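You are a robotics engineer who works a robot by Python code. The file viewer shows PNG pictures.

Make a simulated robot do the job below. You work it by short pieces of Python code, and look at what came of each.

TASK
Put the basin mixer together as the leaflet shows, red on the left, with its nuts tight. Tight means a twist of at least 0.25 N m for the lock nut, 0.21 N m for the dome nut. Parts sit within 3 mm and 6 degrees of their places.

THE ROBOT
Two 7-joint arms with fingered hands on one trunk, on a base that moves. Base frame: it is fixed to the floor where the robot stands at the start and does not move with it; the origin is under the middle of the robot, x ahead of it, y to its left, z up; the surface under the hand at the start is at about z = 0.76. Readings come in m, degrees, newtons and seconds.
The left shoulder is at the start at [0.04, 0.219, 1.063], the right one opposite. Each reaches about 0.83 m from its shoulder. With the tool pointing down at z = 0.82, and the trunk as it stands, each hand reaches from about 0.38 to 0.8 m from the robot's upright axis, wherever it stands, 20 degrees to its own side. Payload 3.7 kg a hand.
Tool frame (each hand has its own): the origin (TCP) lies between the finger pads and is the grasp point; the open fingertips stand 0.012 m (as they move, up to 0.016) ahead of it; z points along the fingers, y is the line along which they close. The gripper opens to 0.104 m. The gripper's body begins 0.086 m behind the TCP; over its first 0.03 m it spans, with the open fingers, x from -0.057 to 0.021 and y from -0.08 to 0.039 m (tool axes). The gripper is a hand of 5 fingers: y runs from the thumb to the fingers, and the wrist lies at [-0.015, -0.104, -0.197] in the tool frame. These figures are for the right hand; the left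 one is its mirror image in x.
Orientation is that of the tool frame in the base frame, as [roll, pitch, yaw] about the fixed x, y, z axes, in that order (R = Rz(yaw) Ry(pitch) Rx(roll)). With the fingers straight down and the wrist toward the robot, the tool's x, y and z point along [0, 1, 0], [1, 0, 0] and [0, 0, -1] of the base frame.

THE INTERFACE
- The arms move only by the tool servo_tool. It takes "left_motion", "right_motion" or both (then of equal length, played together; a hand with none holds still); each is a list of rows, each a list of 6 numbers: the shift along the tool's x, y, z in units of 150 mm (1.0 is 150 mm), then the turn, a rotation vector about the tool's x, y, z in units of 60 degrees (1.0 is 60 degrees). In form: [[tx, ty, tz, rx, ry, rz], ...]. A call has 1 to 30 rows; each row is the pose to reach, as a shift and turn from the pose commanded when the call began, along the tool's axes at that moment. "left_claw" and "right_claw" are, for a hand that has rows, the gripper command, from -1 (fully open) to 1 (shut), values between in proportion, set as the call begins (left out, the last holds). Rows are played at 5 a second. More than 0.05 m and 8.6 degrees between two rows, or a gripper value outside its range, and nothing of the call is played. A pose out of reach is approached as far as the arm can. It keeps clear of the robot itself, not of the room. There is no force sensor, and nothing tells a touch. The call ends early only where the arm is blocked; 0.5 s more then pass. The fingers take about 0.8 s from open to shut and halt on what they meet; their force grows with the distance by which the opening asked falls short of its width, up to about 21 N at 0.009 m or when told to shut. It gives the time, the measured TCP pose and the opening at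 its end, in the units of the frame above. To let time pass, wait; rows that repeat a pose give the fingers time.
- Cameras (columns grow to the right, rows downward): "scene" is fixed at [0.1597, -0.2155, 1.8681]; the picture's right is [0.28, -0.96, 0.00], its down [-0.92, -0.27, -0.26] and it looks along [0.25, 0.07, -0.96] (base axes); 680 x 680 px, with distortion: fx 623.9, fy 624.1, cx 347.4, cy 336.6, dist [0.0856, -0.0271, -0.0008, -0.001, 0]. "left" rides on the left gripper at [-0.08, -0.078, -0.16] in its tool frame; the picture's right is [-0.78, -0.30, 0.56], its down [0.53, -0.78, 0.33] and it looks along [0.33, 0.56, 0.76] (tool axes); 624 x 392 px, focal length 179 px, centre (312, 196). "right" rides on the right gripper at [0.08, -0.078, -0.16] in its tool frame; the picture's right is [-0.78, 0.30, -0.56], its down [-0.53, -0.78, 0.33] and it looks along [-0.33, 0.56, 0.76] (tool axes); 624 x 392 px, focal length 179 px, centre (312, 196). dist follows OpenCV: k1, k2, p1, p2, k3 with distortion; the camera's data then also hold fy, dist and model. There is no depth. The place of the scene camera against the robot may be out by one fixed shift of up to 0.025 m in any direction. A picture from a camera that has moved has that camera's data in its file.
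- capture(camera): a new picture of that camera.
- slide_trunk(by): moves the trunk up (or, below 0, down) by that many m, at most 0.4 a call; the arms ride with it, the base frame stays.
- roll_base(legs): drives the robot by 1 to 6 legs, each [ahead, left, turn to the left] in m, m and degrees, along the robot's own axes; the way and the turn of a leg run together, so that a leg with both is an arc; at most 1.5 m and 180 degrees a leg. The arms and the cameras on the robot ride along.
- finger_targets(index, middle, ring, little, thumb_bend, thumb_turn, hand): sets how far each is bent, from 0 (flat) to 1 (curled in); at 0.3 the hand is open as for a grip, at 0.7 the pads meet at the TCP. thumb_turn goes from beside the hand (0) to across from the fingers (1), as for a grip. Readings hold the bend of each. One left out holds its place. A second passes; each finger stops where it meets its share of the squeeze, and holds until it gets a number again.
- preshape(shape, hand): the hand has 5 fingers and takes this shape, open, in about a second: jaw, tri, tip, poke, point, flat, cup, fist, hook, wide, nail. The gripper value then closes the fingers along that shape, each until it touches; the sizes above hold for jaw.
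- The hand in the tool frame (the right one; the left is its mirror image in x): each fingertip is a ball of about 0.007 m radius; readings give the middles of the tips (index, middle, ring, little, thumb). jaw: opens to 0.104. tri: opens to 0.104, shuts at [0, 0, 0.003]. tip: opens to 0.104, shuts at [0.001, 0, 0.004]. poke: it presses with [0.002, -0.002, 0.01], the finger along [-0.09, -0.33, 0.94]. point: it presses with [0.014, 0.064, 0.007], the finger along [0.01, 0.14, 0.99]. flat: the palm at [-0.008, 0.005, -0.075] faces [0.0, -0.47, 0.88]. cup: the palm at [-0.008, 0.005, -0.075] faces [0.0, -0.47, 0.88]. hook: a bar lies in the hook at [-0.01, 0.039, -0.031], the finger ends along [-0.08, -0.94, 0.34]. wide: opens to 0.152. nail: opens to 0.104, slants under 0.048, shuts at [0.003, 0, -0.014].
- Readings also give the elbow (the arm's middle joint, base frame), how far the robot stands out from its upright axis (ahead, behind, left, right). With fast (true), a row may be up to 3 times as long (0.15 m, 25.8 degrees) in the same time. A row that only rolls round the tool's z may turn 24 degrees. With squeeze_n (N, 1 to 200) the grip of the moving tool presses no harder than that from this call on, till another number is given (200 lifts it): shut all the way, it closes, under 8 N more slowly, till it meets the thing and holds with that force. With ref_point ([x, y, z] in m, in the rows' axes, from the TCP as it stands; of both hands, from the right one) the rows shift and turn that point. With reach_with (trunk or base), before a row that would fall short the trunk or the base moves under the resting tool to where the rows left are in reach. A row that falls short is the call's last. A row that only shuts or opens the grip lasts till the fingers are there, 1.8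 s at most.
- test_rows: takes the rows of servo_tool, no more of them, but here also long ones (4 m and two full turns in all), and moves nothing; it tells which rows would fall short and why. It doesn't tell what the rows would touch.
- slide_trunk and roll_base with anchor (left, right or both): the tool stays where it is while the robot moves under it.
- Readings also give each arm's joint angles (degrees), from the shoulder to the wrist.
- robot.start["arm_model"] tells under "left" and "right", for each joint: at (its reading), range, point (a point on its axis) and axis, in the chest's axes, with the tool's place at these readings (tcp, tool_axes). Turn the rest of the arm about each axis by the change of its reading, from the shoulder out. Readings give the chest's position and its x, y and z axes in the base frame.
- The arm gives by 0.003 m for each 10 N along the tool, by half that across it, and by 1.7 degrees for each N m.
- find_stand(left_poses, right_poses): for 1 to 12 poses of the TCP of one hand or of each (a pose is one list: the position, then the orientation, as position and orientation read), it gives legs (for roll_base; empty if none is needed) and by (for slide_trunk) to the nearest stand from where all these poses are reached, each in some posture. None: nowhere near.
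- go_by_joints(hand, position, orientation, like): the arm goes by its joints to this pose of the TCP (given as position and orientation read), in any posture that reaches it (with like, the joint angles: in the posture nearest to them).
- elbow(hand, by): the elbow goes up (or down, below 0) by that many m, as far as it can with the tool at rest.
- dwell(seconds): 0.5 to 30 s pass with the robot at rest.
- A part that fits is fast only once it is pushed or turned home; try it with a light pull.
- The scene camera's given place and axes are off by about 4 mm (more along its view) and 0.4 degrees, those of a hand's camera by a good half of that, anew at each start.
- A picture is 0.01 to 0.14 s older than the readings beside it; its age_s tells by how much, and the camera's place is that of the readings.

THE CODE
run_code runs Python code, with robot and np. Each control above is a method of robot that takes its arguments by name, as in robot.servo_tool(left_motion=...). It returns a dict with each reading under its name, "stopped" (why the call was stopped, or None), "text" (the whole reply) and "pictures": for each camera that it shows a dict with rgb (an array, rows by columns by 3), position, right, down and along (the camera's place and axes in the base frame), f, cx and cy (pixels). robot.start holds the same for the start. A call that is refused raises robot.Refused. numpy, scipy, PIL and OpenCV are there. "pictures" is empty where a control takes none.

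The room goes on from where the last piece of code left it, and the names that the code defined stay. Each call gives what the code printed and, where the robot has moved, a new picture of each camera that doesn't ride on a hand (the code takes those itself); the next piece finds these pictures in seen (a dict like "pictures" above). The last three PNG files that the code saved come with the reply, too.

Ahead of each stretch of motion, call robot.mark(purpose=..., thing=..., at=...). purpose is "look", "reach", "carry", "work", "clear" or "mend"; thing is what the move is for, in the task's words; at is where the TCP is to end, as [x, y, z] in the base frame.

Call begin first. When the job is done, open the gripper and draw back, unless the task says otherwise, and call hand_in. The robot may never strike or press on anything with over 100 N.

Request:
begin()

```text
The code runs in /workdir/runs/start0.
time_s: 0.0
left_position: [0.5841, 0.032, 1.0796]
left_orientation: [-179.9, -0.1, 90.0]
left_grip_width: 0.1035
left_shape: jaw
left_bend: [0.3, 0.3, 0.3, 0.3, 0.3, 0.97]
left_fingertips: [[-0.0059, 0.0585, 0.0029], [0.011, 0.0597, 0.0032], [0.0285, 0.0603, 0.0006], [0.0429, 0.0575, -0.019], [0.0006, -0.0593, 0.0022]]
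left_joint angles: [109.7, 14.6, -79.2, 72.0, -107.8, 90.6, -124.3]
left_elbow: [0.3328, 0.2791, 1.1722]
right_position: [0.4058, -0.2775, 1.0872]
right_orientation: [-180.0, -0.1, 90.0]
right_grip_width: 0.1035
right_shape: jaw
right_bend: [0.3, 0.3, 0.3, 0.3, 0.3, 0.97]
right_fingertips: [[0.0063, 0.0583, 0.0025], [-0.0112, 0.059, 0.0037], [-0.0282, 0.0587, 0.0008], [-0.0431, 0.0573, -0.0189], [0.0001, -0.059, 0.0015]]
right_joint angles: [0.3, 130.2, 25.1, 117.7, 112.0, -60.6, 43.3]
right_elbow: [0.0562, -0.4544, 1.273]
trunk travel left (down, up): [-0.3, 0.171]
robot x, y, heading: [0.0036, -0.0009, -0.2]
stands out: [0.66, 0.398, 0.35, 0.537]
chest position: [0.0015, 0.0004, 1.0624]
chest axes: [[1.0, 0.0, -0.0014], [0.0, 1.0, 0.0012], [0.0014, -0.0012, 1.0]]
at 0 s; pictures: scene
```

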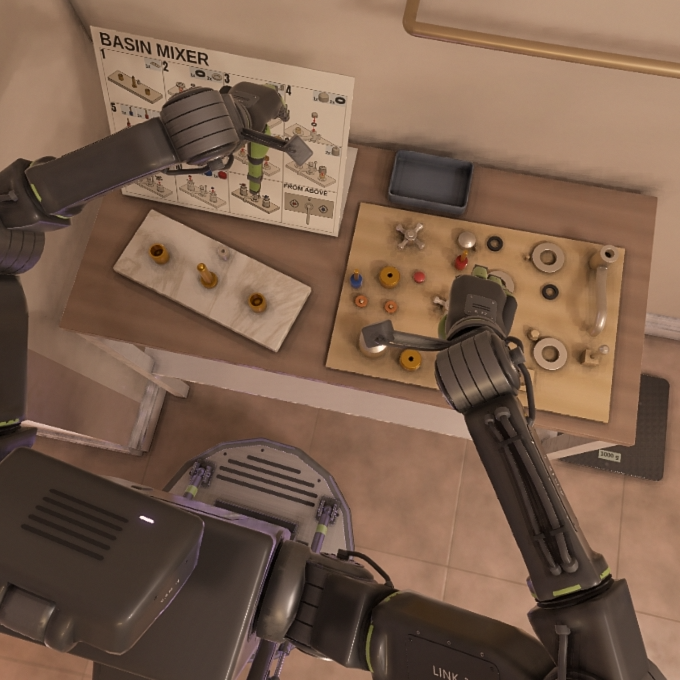

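```python
from PIL import Image
import cv2, json
print(robot.start.keys())
print(robot.start['text'] if 'text' in robot.start else '')
L=robot.capture(camera='left'); R=robot.capture(camera='right'); S=robot.capture(camera='scene')
print(L.keys(), L['pictures'].keys())
for n,r in (('left',L),('right',R),('scene',S)):
    p=r['pictures'][n]
    print({k:v for k,v in p.items() if k!='rgb'})
    im=Image.fromarray(p['rgb']); im=im.resize((im.width*2,im.height*2),Image.LANCZOS); im.save(n+'.png')
print(robot.start['arm_model'])
```

```text
dict_keys(['stopped', 'text', 'time_s', 'left_position', 'left_orientation', 'left_grip_width', 'left_shape', 'left_bend', 'left_fingertips', 'left_joint angles', 'left_elbow', 'right_position', 'right_orientation', 'right_grip_width', 'right_shape', 'right_bend', 'right_fingertips', 'right_joint angles', 'right_elbow', 'trunk travel left (down, up)', 'robot x, y, heading', 'stands out', 'chest position', 'chest axes', 'pictures', 'arm_model'])
time_s: 0.0
left_position: [0.5841, 0.032, 1.0796]
left_orientation: [-179.9, -0.1, 90.0]
left_grip_width: 0.1035
left_shape: jaw
left_bend: [0.3, 0.3, 0.3, 0.3, 0.3, 0.97]
left_fingertips: [[-0.0059, 0.0585, 0.0029], [0.011, 0.0597, 0.0032], [0.0285, 0.0603, 0.0006], [0.0429, 0.0575, -0.019], [0.0006, -0.0593, 0.0022]]
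left_joint angles: [109.7, 14.6, -79.2, 72.0, -107.8, 90.6, -124.3]
left_elbow: [0.3328, 0.2791, 1.1722]
right_position: [0.4058, -0.2775, 1.0872]
right_orientation: [-180.0, -0.1, 90.0]
right_grip_width: 0.1035
right_shape: jaw
right_bend: [0.3, 0.3, 0.3, 0.3, 0.3, 0.97]
right_fingertips: [[0.0063, 0.0583, 0.0025], [-0.0112, 0.059, 0.0037], [-0.0282, 0.0587, 0.0008], [-0.0431, 0.0573, -0.0189], [0.0001, -0.059, 0.0015]]
right_joint angles: [0.3, 130.2, 25.1, 117.7, 112.0, -60.6, 43.3]
right_elbow: [0.0562, -0.4544, 1.273]
trunk travel left (down, up): [-0.3, 0.171]
robot x, y, heading: [0.0036, -0.0009, -0.2]
stands out: [0.66, 0.398, 0.35, 0.537]
chest position: [0.0015, 0.0004, 1.0624]
chest axes: [[1.0, 0.0, -0.0014], [0.0, 1.0, 0.0012], [0.0014, -0.0012, 1.0]]
dict_keys(['stopped', 'text', 'taken', 'pictures']) dict_keys(['left'])
{'position': array([ 0.5078, -0.05  ,  1.2391]), 'right': array([-0.2959, -0.776 , -0.5569]), 'down': array([-0.7783,  0.534 , -0.3304]), 'along': array([ 0.5538,  0.3356, -0.762 ]), 'f': 179.0, 'cx': 312.0, 'cy': 196.0, 'age_s': 0.037}
{'position': array([ 0.3264, -0.1982,  1.2468]), 'right': array([ 0.2968, -0.7765,  0.5559]), 'down': array([-0.7773, -0.5346, -0.3318]), 'along': array([ 0.5549, -0.3337, -0.7621]), 'f': 179.0, 'cx': 312.0, 'cy': 196.0, 'age_s': 0.054}
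{'position': array([ 0.1597, -0.2155,  1.8681]), 'right': array([ 0.2834, -0.959 ,  0.    ]), 'down': array([-0.9248, -0.2733, -0.2646]), 'along': array([ 0.2537,  0.075 , -0.9644]), 'f': 623.9, 'cx': 347.4, 'cy': 336.6, 'fy': 624.1, 'dist': array([ 0.0856, -0.0271, -0.0008, -0.001 ,  0.    ]), 'model': 'radial', 'age_s': 0.096}
{'left': {'at': [109.72, 14.57, -79.19, 71.98, -107.84, 90.65, -124.28], 'range': [[-66.0, 170.0], [-23.0, 147.0], [-147.0, 147.0], [2.0, 144.0], [-164.0, 164.0], [-115.0, 115.0], [-172.0, 172.0]], 'point': [[0.0386, 0.1519, 0.0005], [0.0386, 0.2204, 0.0004], [0.1252, 0.2444, 0.0315], [0.3308, 0.2814, 0.1095], [0.3885, 0.2147, 0.1469], [0.4766, 0.0503, 0.2166], [0.5098, 0.0502, 0.1727]], 'axis': [[0.0, -1.0, 0.0012], [-0.3387, 0.0011, 0.9409], [-0.9106, -0.252, -0.3275], [0.3771, -0.1827, -0.908], [-0.4425, 0.8257, -0.3499], [0.659, 0.564, 0.4976], [-0.6032, 0.0011, 0.7976]], 'slides': [False, False, False, False, False, False, False], 'tcp': [0.5814, 0.035, 0.0195], 'tool_axes': [[-0.0001, 1.0, -0.0014], [1.0, 0.0001, 0.0017], [0.0017, -0.0014, -1.0]]}, 'right': {'at': [0.28, 130.21, 25.12, 117.74, 112.04, -60.63, 43.32], 'range': [[-66.0, 170.0], [-23.0, 147.0], [-147.0, 147.0], [2.0, 144.0], [-164.0, 164.0], [-115.0, 115.0], [-172.0, 172.0]], 'point': [[0.0386, -0.1493, 0.0008], [0.0386, -0.2179, 0.0009], [0.0382, -0.2905, 0.0624], [0.0553, -0.4544, 0.2125], [0.1388, -0.4093, 0.2262], [0.2983, -0.2902, 0.2244], [0.3315, -0.2903, 0.1805]], 'axis': [[0.0, -1.0, 0.0012], [-1.0, 0.0, -0.0063], [-0.0041, -0.7629, 0.6464], [-0.4289, 0.5853, 0.6881], [0.8015, 0.598, -0.0091], [0.5473, -0.7272, 0.4143], [0.6031, -0.0005, -0.7976]], 'slides': [False, False, False, False, False, False, False], 'tcp': [0.4031, -0.2754, 0.0273], 'tool_axes': [[0.0, 1.0, -0.0007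], [1.0, 0.0, 0.0017], [0.0017, -0.0007, -1.0]]}}
at 0 s; pictures: left.png, right.png, scene.png
```

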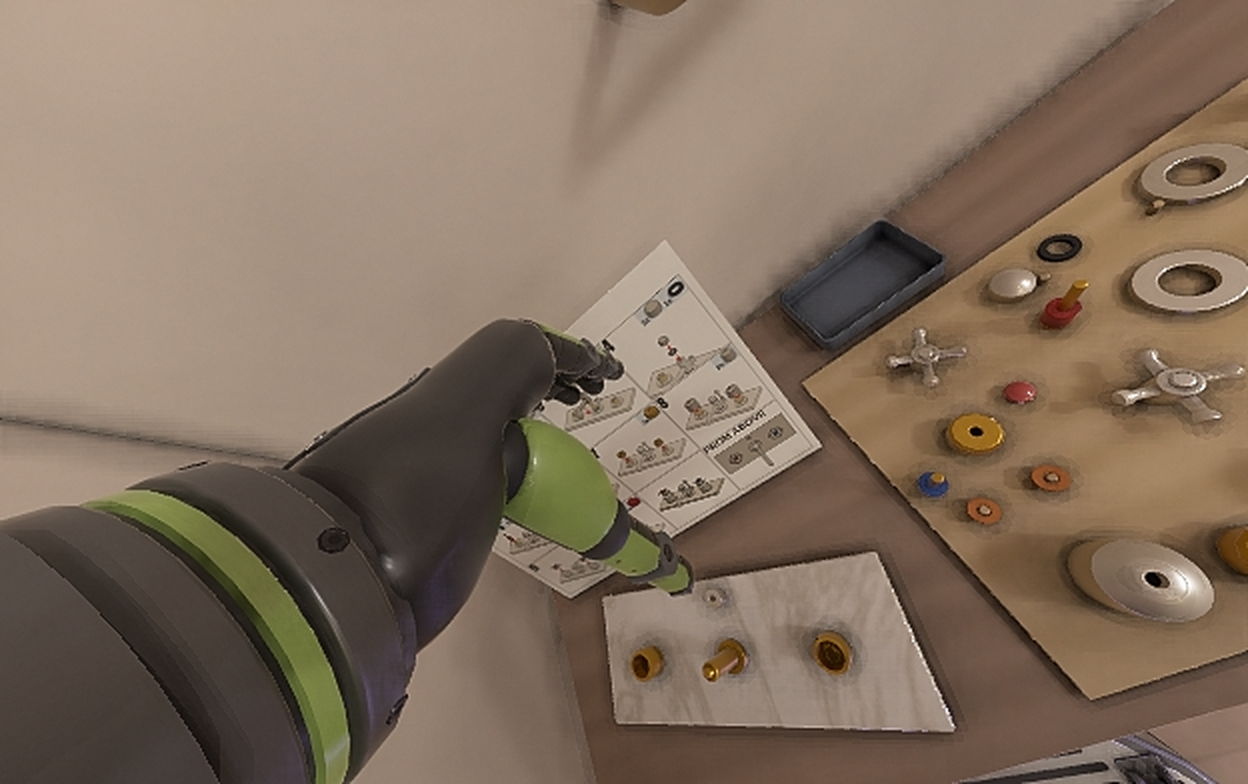

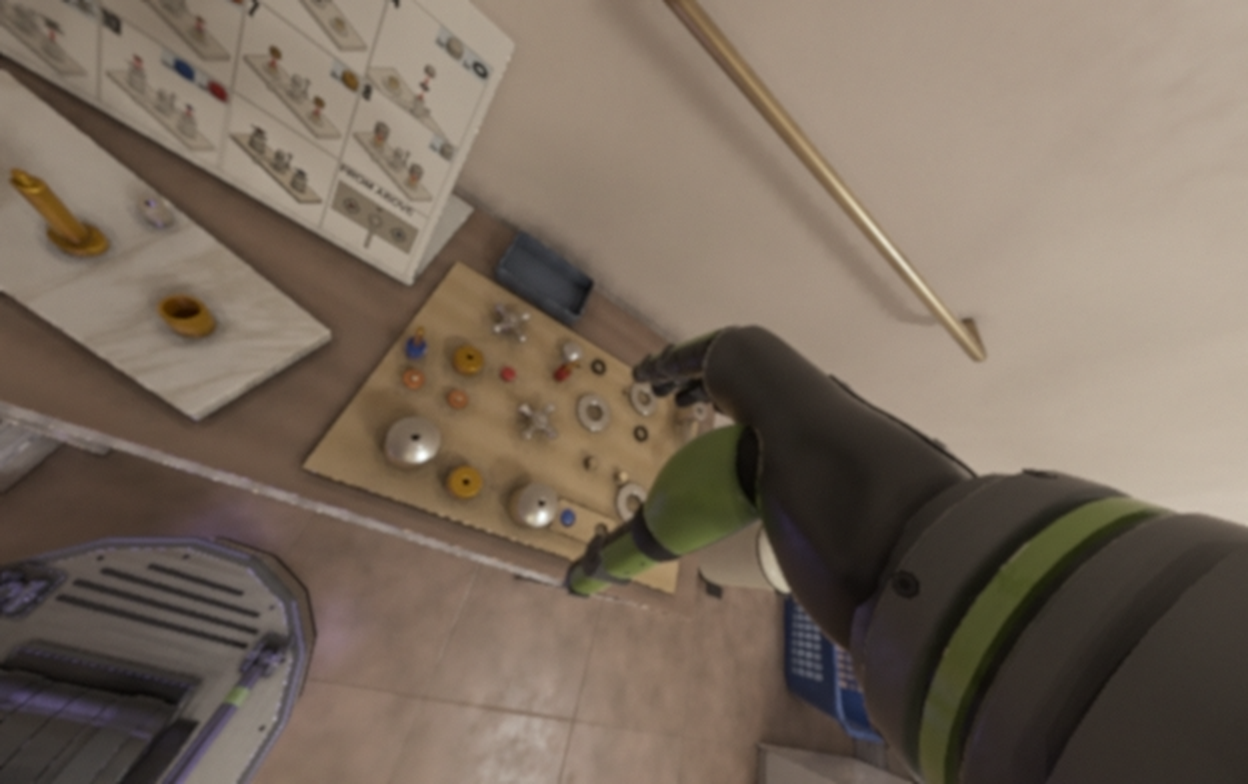

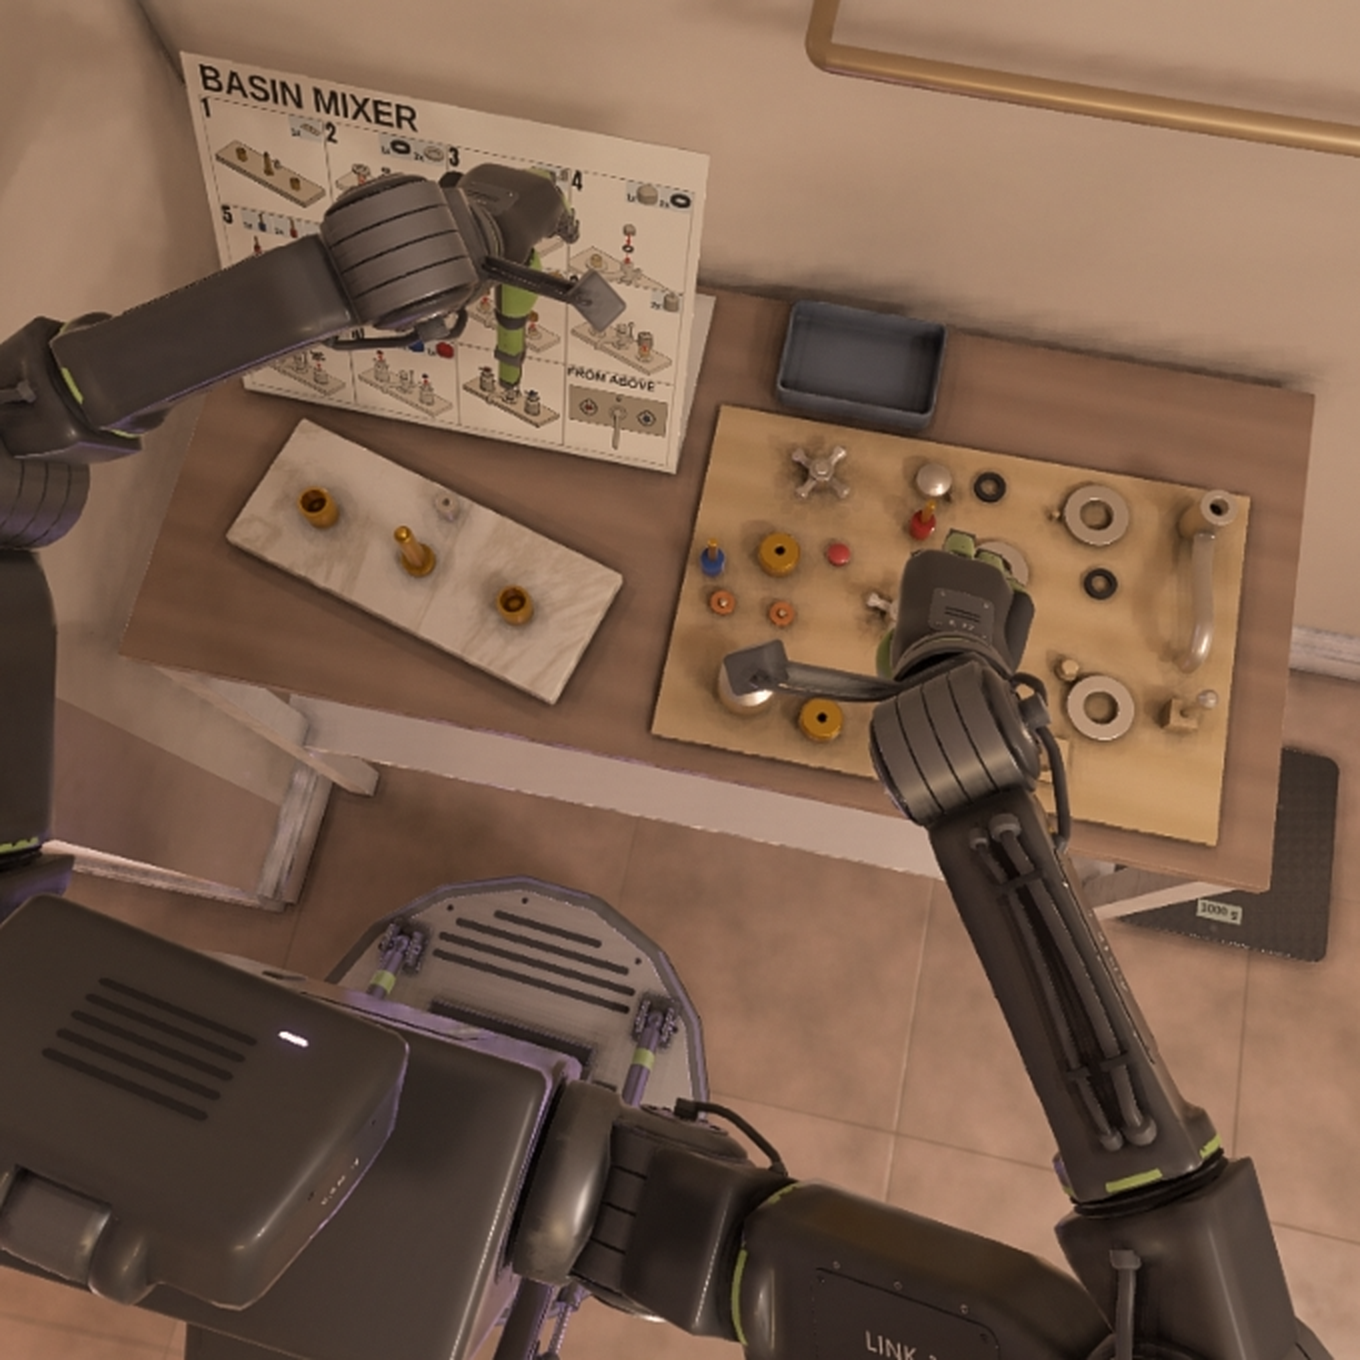

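```python
from scipy.spatial.transform import Rotation as Rot, Slerp
np.set_printoptions(precision=4,suppress=True,linewidth=150)
def Rm(o): return Rot.from_euler('xyz',o,degrees=True).as_matrix()
def rpy(R): return Rot.from_matrix(R).as_euler('xyz',degrees=True)
def camR(p):
    M=np.array([p['right'],p['down'],p['along']]).T
    u,s,vt=np.linalg.svd(M); return u@vt
def Kmat(p): return np.array([[p['f'],0,p['cx']],[0,p.get('fy',p['f']),p['cy']],[0,0,1.]])
def ray(p,uv):
    d=p.get('dist',np.zeros(5))
    n=cv2.undistortPoints(np.array([[uv]],float),Kmat(p),np.array(d,float))[0,0]
    v=camR(p)@np.array([n[0],n[1],1.]); return np.array(p['position']),v/np.linalg.norm(v)
def onz(p,uv,z):
    o,v=ray(p,uv); return o+v*(z-o[2])/v[2]
def proj(p,X):
    X=np.atleast_2d(np.array(X,float)); Xc=(X-p['position'])@camR(p)
    uv,_=cv2.projectPoints(Xc,np.zeros(3),np.zeros(3),Kmat(p),np.array(p.get('dist',np.zeros(5)),float)); 
    return uv[:,0,:] if len(X)>1 else uv[0,0]
def tri(obs):
    A=np.zeros((3,3));b=np.zeros(3)
    rs=[ray(p,uv) for p,uv in obs]
    for o,v in rs:
        M=np.eye(3)-np.outer(v,v);A+=M;b+=M@o
    X=np.linalg.solve(A,b)
    return X,[round(float(np.linalg.norm(np.cross(X-o,v)))*1000,1) for o,v in rs]
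def cap(c): return robot.capture(camera=c)['pictures'][c]
from PIL import ImageDraw
def crop(p,box,s,name,grid=0,marks=None):
    im=Image.fromarray(p['rgb']).crop(box); im=im.resize((int(im.width*s),int(im.height*s)),Image.BICUBIC)
    d=ImageDraw.Draw(im)
    if grid:
        for x in range((box[0]//grid+1)*grid,box[2],grid):
            X=(x+.5-box[0])*s; d.line([(X,0),(X,8)],fill=(0,255,255)); d.text((X+2,8),str(x),fill=(0,255,255))
        for y in range((box[1]//grid+1)*grid,box[3],grid):
            Y=(y+.5-box[1])*s; d.line([(0,Y),(8,Y)],fill=(0,255,255)); d.text((10,Y-5),str(y),fill=(0,255,255))
    if marks is not None:
        for u,v in marks:
            X=(u+.5-box[0])*s;Y=(v+.5-box[1])*s; d.ellipse([X-1.5,Y-1.5,X+1.5,Y+1.5],fill=(0,255,0))
    if name: im.save(name)
    return im
S0=S['pictures']['scene'];L0=L['pictures']['left'];R0=R['pictures']['right']
h=lambda a,b:((a-.5)/2,(b-.5)/2)
print('mat corner',tri([(S0,h(721,405)),(L0,h(803,383)),(R0,h(458,263))]))
print('mat corner2',tri([(S0,h(652,733)),(L0,h(1090,699)),(R0,h(304,466))]))
print('deck corner',tri([(S0,h(622,577)),(L0,h(876,552)),(R0,h(330,334))]))
print('deck corner',tri([(S0,h(555,702)),(L0,h(955,730)),(R0,h(196,416))]))
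print('stud top',tri([(S0,h(403,535)),(L0,h(711,673)),(R0,h(18,177))]))
print('leaf TR',tri([(S0,h(710,155)),(L0,h(666,241)),(R0,h(514,43))]))
print('leaf BR',tri([(S0,h(676,473)),(L0,h(822,446)),(R0,h(410,283))]))
print('leaf BL',tri([(S0,h(245,389)),(L0,h(571,597))]))
crop(S0,(310,180,660,450),4,'a.png',20)
crop(S0,(90,180,330,370),5,'b.png',20)
```

```text
mat corner (array([ 0.7118, -0.0782,  0.7562]), [7.9, 4.5, 4.2])
mat corner2 (array([ 0.3777, -0.1083,  0.7773]), [5.3, 1.8, 5.5])
deck corner (array([ 0.5084, -0.0401,  0.7796]), [6.9, 0.9, 6.1])
deck corner (array([ 0.3787, -0.0177,  0.7855]), [5.2, 2.7, 5.2])
stud top (array([0.466 , 0.1372, 0.8603]), [5.9, 1.3, 5.7])
leaf TR (array([ 0.7875, -0.0406,  1.0168]), [3.7, 4.3, 3.7])
leaf BR (array([ 0.6267, -0.0558,  0.7682]), [6.9, 3.4, 3.6])
leaf BL (array([0.5928, 0.3589, 0.7737]), [3.3, 3.3])
at 0 s; pictures: a.png, b.png
```

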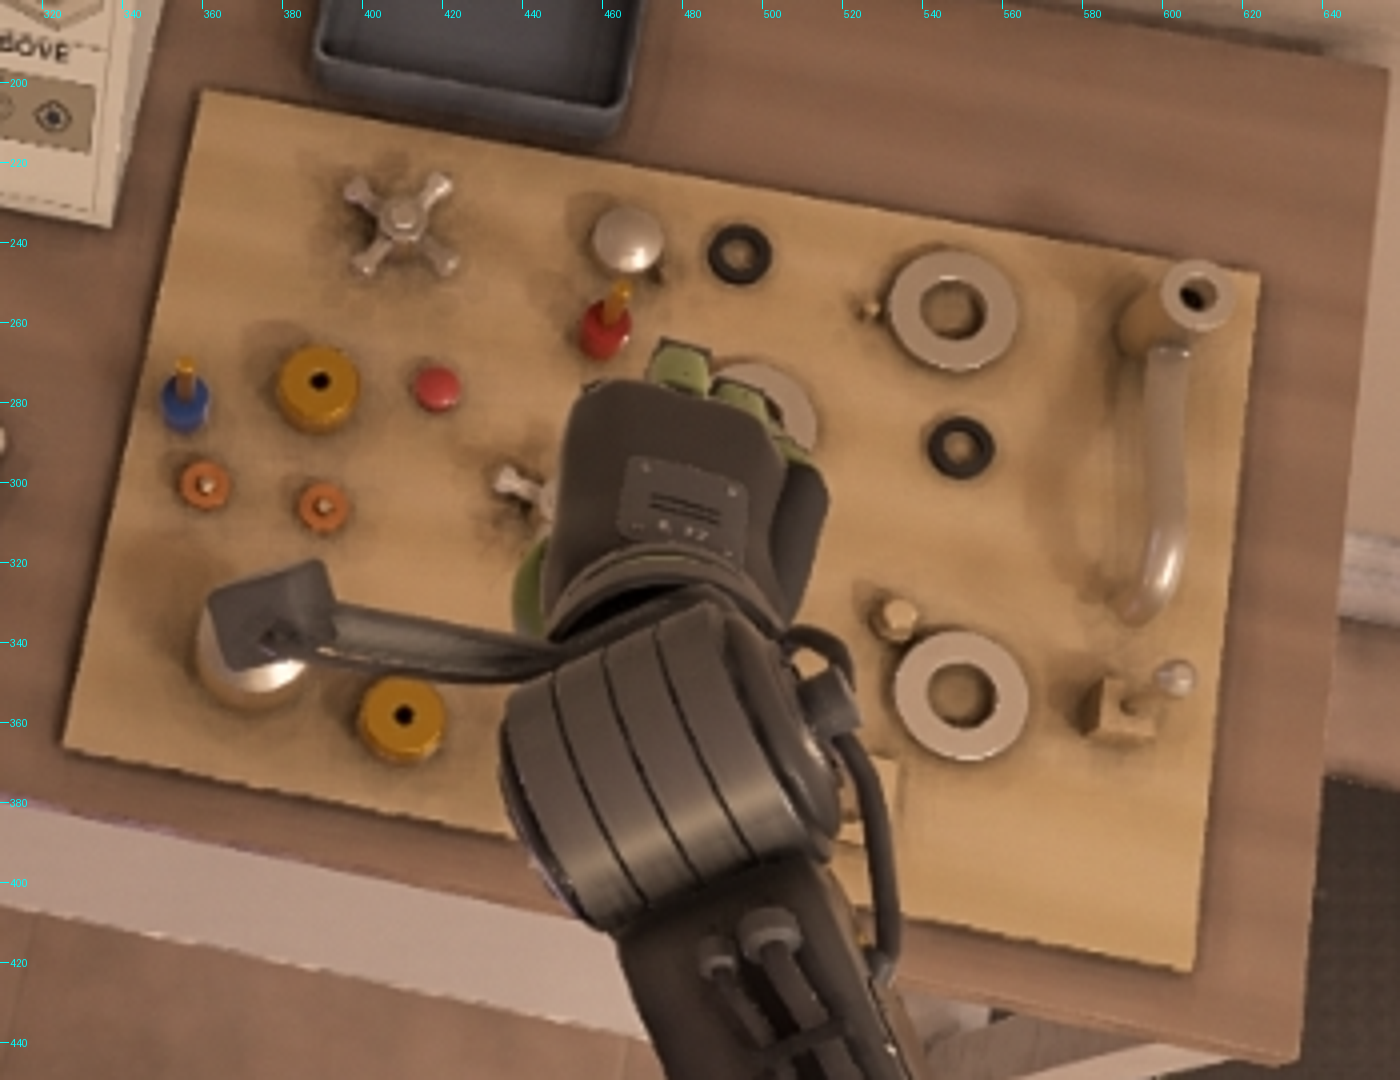

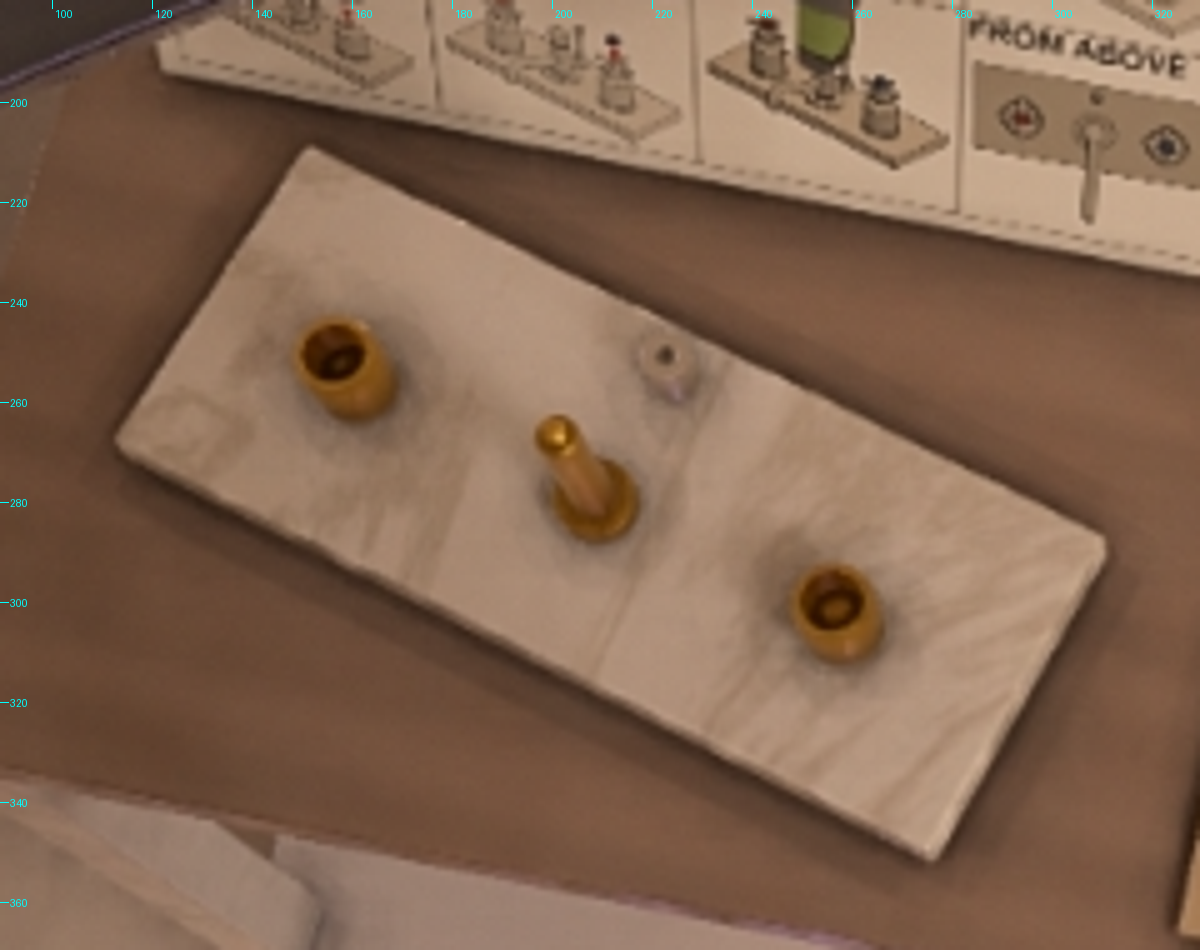

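```python
im=S0['rgb'].astype(float); 
crop({'rgb':np.clip((im-30)*1.7,0,255).astype(np.uint8)},(0,0,260,500),2.6,'a.png',20)
for n,uv,z in [('table FL',(60,327),.765),('table FR',(634,444),.765),('table BR',(657,197),.765),('floor pt',(140,452),0),('floor pt2',(165,395),0),('floor3',(25,428),0)]:
    print(n,onz(S0,uv,z))
print(onz(L0,h(550,597),.765),onz(L0,h(597,783),.765))
print(ray(S0,(68,0)),ray(S0,(92,40)),ray(L0,h(0,418)),ray(L0,h(280,462)))
```

```text
table FL [0.3197 0.3739 0.765 ]
table FR [ 0.4058 -0.6577  0.765 ]
table BR [ 0.8823 -0.6187  0.765 ]
floor pt [0.1441 0.4115 0.    ]
floor pt2 [0.3215 0.4034 0.    ]
floor3 [0.1184 0.7542 0.    ]
[0.6048 0.4055 0.765 ] [0.3882 0.3793 0.765 ]
(array([ 0.1597, -0.2155,  1.8681]), array([ 0.5075,  0.5232, -0.6846])) (array([ 0.1597, -0.2155,  1.8681]), array([ 0.485 ,  0.4972, -0.7195])) (array([ 0.5078, -0.05  ,  1.2391]), array([0.5043, 0.8586, 0.0924])) (array([ 0.5078, -0.05  ,  1.2391]), array([ 0.4906,  0.8464, -0.2071]))
at 0 s; pictures: a.png
```

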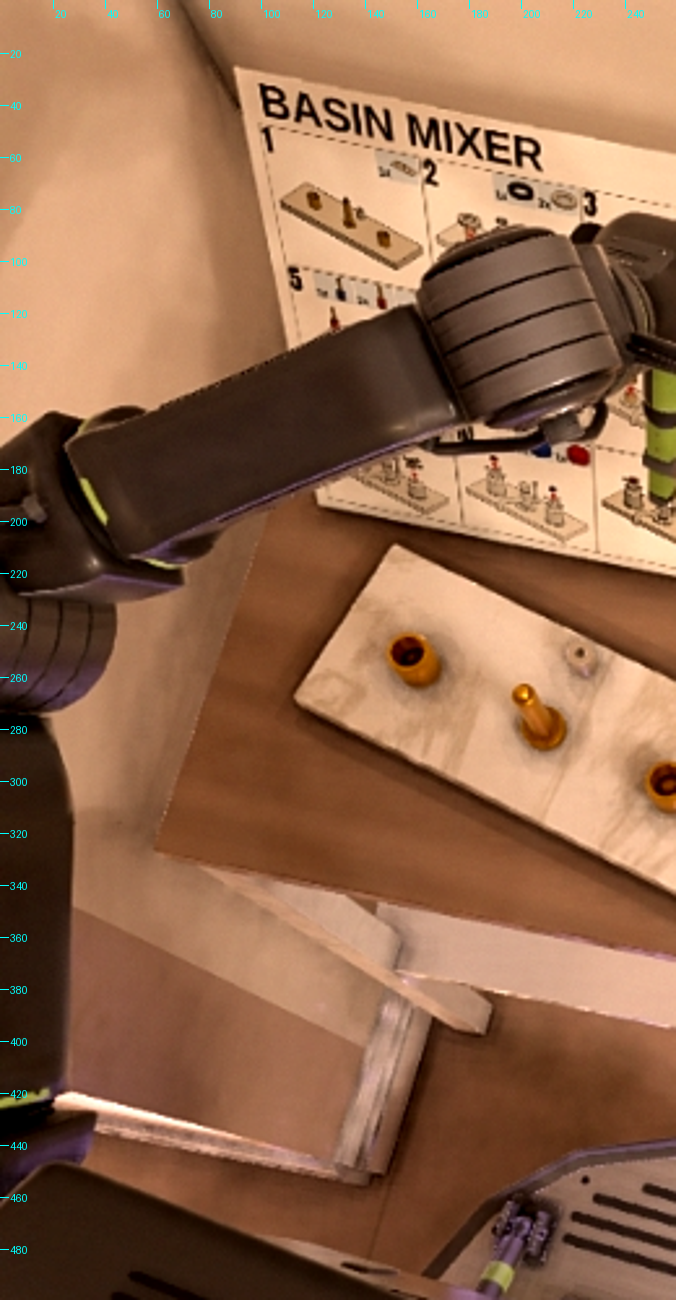

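```python
ST=dict(robot.start)
def upd(r):
    for k,v in r.items():
        if k not in('pictures',): ST[k]=v
    return r
CMD={h_:(np.array(ST[h_+'_position']),Rm(ST[h_+'_orientation'])) for h_ in('left','right')}
def meas(h_): return np.array(ST[h_+'_position']),Rm(ST[h_+'_orientation'])
def down(yaw,tilt=0,side=0):
    # yaw: azimuth of tool y (thumb->fingers); tilt>0: fingers swing forward (about tool x)
    return Rm([180,0,90+yaw])@Rot.from_euler('xy',[-tilt,side],degrees=True).as_matrix()
def torows(h_,poses):
    p0,R0_=CMD[h_]
    return [list(np.r_[R0_.T@(p-p0)/.15,Rot.from_matrix(R0_.T@R).as_rotvec(degrees=True)/60]) for p,R in poses]
def seg(a,b,step=.04,astep=7.5,n=None):
    (p0,Ra),(p1,Rb)=a,b
    rv=Rot.from_matrix(Ra.T@Rb).as_rotvec()
    if n is None: n=max(1,int(np.ceil(max(np.linalg.norm(p1-p0)/step,np.degrees(np.linalg.norm(rv))/astep))))
    return [(p0+(p1-p0)*t,Ra@Rot.from_rotvec(rv*t).as_matrix()) for t in np.arange(1,n+1)/n]
AM=robot.start['arm_model']
def fk(h_,q,chest=None):
    m=AM[h_]; T=np.eye(4); pts=[]
    for i in range(7):
        a=np.array(m['axis'][i]);a=a/np.linalg.norm(a);p=np.array(m['point'][i])
        pts.append(T[:3,:3]@p+T[:3,3])
        Ri=Rot.from_rotvec(a*np.radians(q[i]-m['at'][i])).as_matrix()
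        Ti=np.eye(4);Ti[:3,:3]=Ri;Ti[:3,3]=p-Ri@p;T=T@Ti
    c=np.array(ST['chest position']) if chest is None else chest; A=np.array(ST['chest axes']).T
    return c+A@(T[:3,:3]@m['tcp']+T[:3,3]),A@T[:3,:3]@np.array(m['tool_axes']).T,[c+A@p for p in pts]
from scipy.optimize import least_squares
def ik(h_,p,R,q0=None,elb=None,chest=None):
    q0=np.array(ST[h_+'_joint angles'] if q0 is None else q0,float); rg=np.array(AM[h_]['range'])
    def f(q):
        P,Q,pts=fk(h_,q,chest); r=[*(P-p)*1000,*Rot.from_matrix(Q.T@R).as_rotvec()*300,*((q-q0)*.01)]
        if elb is not None: r+=list((pts[3]-elb)*10)
        return r
    s=least_squares(f,np.clip(q0,rg[:,0]+1.1,rg[:,1]-1.1),bounds=(rg[:,0]+1,rg[:,1]-1))
    return s.x,np.linalg.norm(s.fun[:6]),fk(h_,s.x,chest)[2][3]
print(down(0,20))
tgt=(np.array([0.50,0.13,0.95]),down(-15,10))
ps=seg(CMD['left'],tgt)
r=robot.test_rows(left_motion=torows('left',ps)); print(r)
q=None
for p,R_ in ps:
    q,e,el=ik('left',p,R_,q); print(q.round(0),round(e,2),el)
```

```text
[[ 0.      0.9397  0.342 ]
 [ 1.     -0.     -0.    ]
 [ 0.      0.342  -0.9397]]
{'stopped': None, 'text': 'every row is in reach\nleft fingertips at the last pose, as now bent (base frame): [[0.553, 0.111, 0.958], [0.559, 0.127, 0.957], [0.564, 0.143, 0.961], [0.561, 0.159, 0.98], [0.444, 0.146, 0.939]]', 'every row is in reach': '', 'left fingertips at the last pose, as now bent (base frame)': [[0.553, 0.111, 0.958], [0.559, 0.127, 0.957], [0.564, 0.143, 0.961], [0.561, 0.159, 0.98], [0.444, 0.146, 0.939]], 'pictures': {}}
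[ 107.   22.  -79.   84. -110.   88. -121.] 0.0 [0.3284 0.3193 1.1534]
[ 104.   29.  -80.   95. -112.   85. -120.] 0.0 [0.3187 0.3558 1.1349]
[ 101.   36.  -80.  105. -115.   82. -119.] 0.0 [0.3043 0.3892 1.1164]
[  97.   42.  -81.  113. -118.   78. -119.] 0.0 [0.2853 0.4199 1.0982]
[  94.   49.  -82.  120. -122.   73. -120.] 0.0 [0.2613 0.4483 1.0809]
at 0 s; pictures: scene
```

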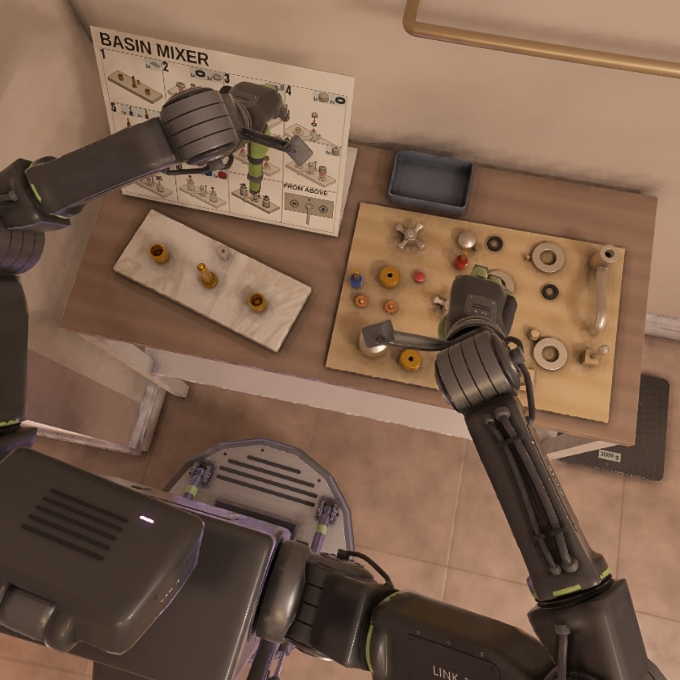

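```python
CAM={'left':dict(p=np.array([-0.08,-0.078,-0.16])),'right':dict(p=np.array([0.08,-0.078,-0.16]))}
for h_,P in(('left',L0),('right',R0)):
    p,R_=meas(h_); CAM[h_]['R']=R_.T@camR(P); print(R_.T@(P['position']-p),CAM[h_]['R'])
def vcam(h_,p,R_):
    M=R_@CAM[h_]['R']; return dict(position=p+R_@CAM[h_]['p'],right=M[:,0],down=M[:,1],along=M[:,2],f=179.,cx=312.,cy=196.)
LF=np.array([[0.754,0.375,1.02],[0.7875,-0.04,1.017],[0.627,-0.056,0.768],[0.593,0.359,0.77]])
def swivel(h_,p,R_,chest=None):
    out=[]
    c=np.array(ST['chest position']) if chest is None else chest
    sg=1 if h_=='left' else -1
    for e in ([0.15,0.2*sg,-0.3],[0.15,0.35*sg,-0.22],[0.2,0.45*sg,-0.1],[0.2,0.45*sg,0.1],[0.15,0.35*sg,0.25]):
        q,err,el=ik(h_,p,R_,None,c+np.array(e),chest); print(q.round(0),round(err,1),el)
for p,R_ in [(np.array([0.53,0.25,0.88]),down(-10,15)),(np.array([0.53,0.2,0.9]),down(0,25))]:
    print(proj(vcam('left',p,R_),LF).round(0).tolist(),vcam('left',p,R_)['position']); swivel('left',p,R_)
```

```text
[-0.0817 -0.0766 -0.1595] [[-0.777   0.5334  0.3343]
 [-0.295  -0.7777  0.5551]
 [ 0.5561  0.3327  0.7616]]
[ 0.0796 -0.0794 -0.1595] [[-0.7755 -0.5352 -0.335 ]
 [ 0.2967 -0.7772  0.5548]
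 [-0.5573  0.3309  0.7615]]
[[175.0, 147.0], [357.0, -63.0], [491.0, 93.0], [297.0, 265.0]] [0.4011 0.1915 1.0144]
[  30.   26.   -4.  118. -150.   90. -171.] 0.0 [0.1989 0.36   0.8255]
[  30.   31.   -8.  118. -147.   87. -166.] 0.0 [0.1947 0.3841 0.8384]
[  52.   61.  -48.  118. -135.   64. -138.] 0.0 [0.1803 0.4909 0.9714]
[ 123.   60. -135.  118. -137.   38. -105.] 0.0 [0.1906 0.4887 1.1441]
[ 131.   55. -146.  118. -140.   34.  -96.] 0.0 [0.1954 0.4742 1.1756]
[[211.0, 161.0], [384.0, -10.0], [517.0, 143.0], [292.0, 280.0]] [0.3917 0.12   1.012 ]
[  39.   41.  -33.  126. -163.   83. -133.] 0.1 [0.2084 0.4204 0.8818]
[  39.   41.  -33.  126. -163.   83. -133.] 0.0 [0.2084 0.4206 0.8821]
[  60.   54.  -61.  126. -158.   76. -114.] 0.0 [0.2175 0.4682 0.9716]
[ 115.   52. -126.  126. -155.   62.  -80.] 0.0 [0.2326 0.4621 1.1387]
[ 130.   41. -146.  126. -158.   55.  -62.] 0.0 [0.2381 0.4225 1.2082]
at 0 s; pictures: none, as the robot has not moved
```

```python
robot.mark(purpose='look',thing='leaflet',at=[0.584,-0.118,1.08])
r=upd(robot.roll_base(legs=[[0,-0.15,0]])); print(r['text'])
L1=cap('left');R1=cap('right');S1=cap('scene')
crop(L1,(0,0,624,392),2.3,'a.png',20);crop(S1,(80,15,370,250),4.5,'b.png',20);crop(S1,(310,180,660,450),4,'c.png',20)
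```

```text
time_s: 2.0
left_position: [0.5847, -0.1117, 1.0798]
left_orientation: [-179.9, -0.1, 90.1]
left_grip_width: 0.1035
left_shape: jaw
left_bend: [0.3, 0.3, 0.3, 0.3, 0.3, 0.97]
left_fingertips: [[-0.0059, 0.0585, 0.0029], [0.011, 0.0597, 0.0032], [0.0285, 0.0603, 0.0006], [0.0429, 0.0575, -0.019], [0.0006, -0.0593, 0.0022]]
left_joint angles: [109.7, 14.6, -79.2, 71.8, -107.8, 90.7, -124.4]
left_elbow: [0.3317, 0.1376, 1.1737]
right_position: [0.4056, -0.4232, 1.0869]
right_orientation: [-180.0, -0.2, 90.1]
right_grip_width: 0.1038
right_shape: jaw
right_bend: [0.3, 0.3, 0.3, 0.3, 0.3, 0.97]
right_fingertips: [[0.0063, 0.0583, 0.0025], [-0.0112, 0.059, 0.0037], [-0.0282, 0.0587, 0.0008], [-0.0431, 0.0573, -0.0189], [0.0001, -0.059, 0.0015]]
right_joint angles: [0.2, 130.2, 25.2, 117.6, 112.1, -60.6, 43.3]
right_elbow: [0.0601, -0.5996, 1.2716]
trunk travel left (down, up): [-0.3, 0.171]
robot x, y, heading: [-0.0027, -0.1463, 0.1]
stands out: [0.661, 0.398, 0.35, 0.537]
chest position: [0.0003, -0.1473, 1.0618]
chest axes: [[1.0, 0.0018, -0.0013], [-0.0018, 1.0, 0.0014], [0.0013, -0.0014, 1.0]]
at 2 s; pictures: scene, a.png, b.png, c.png
```

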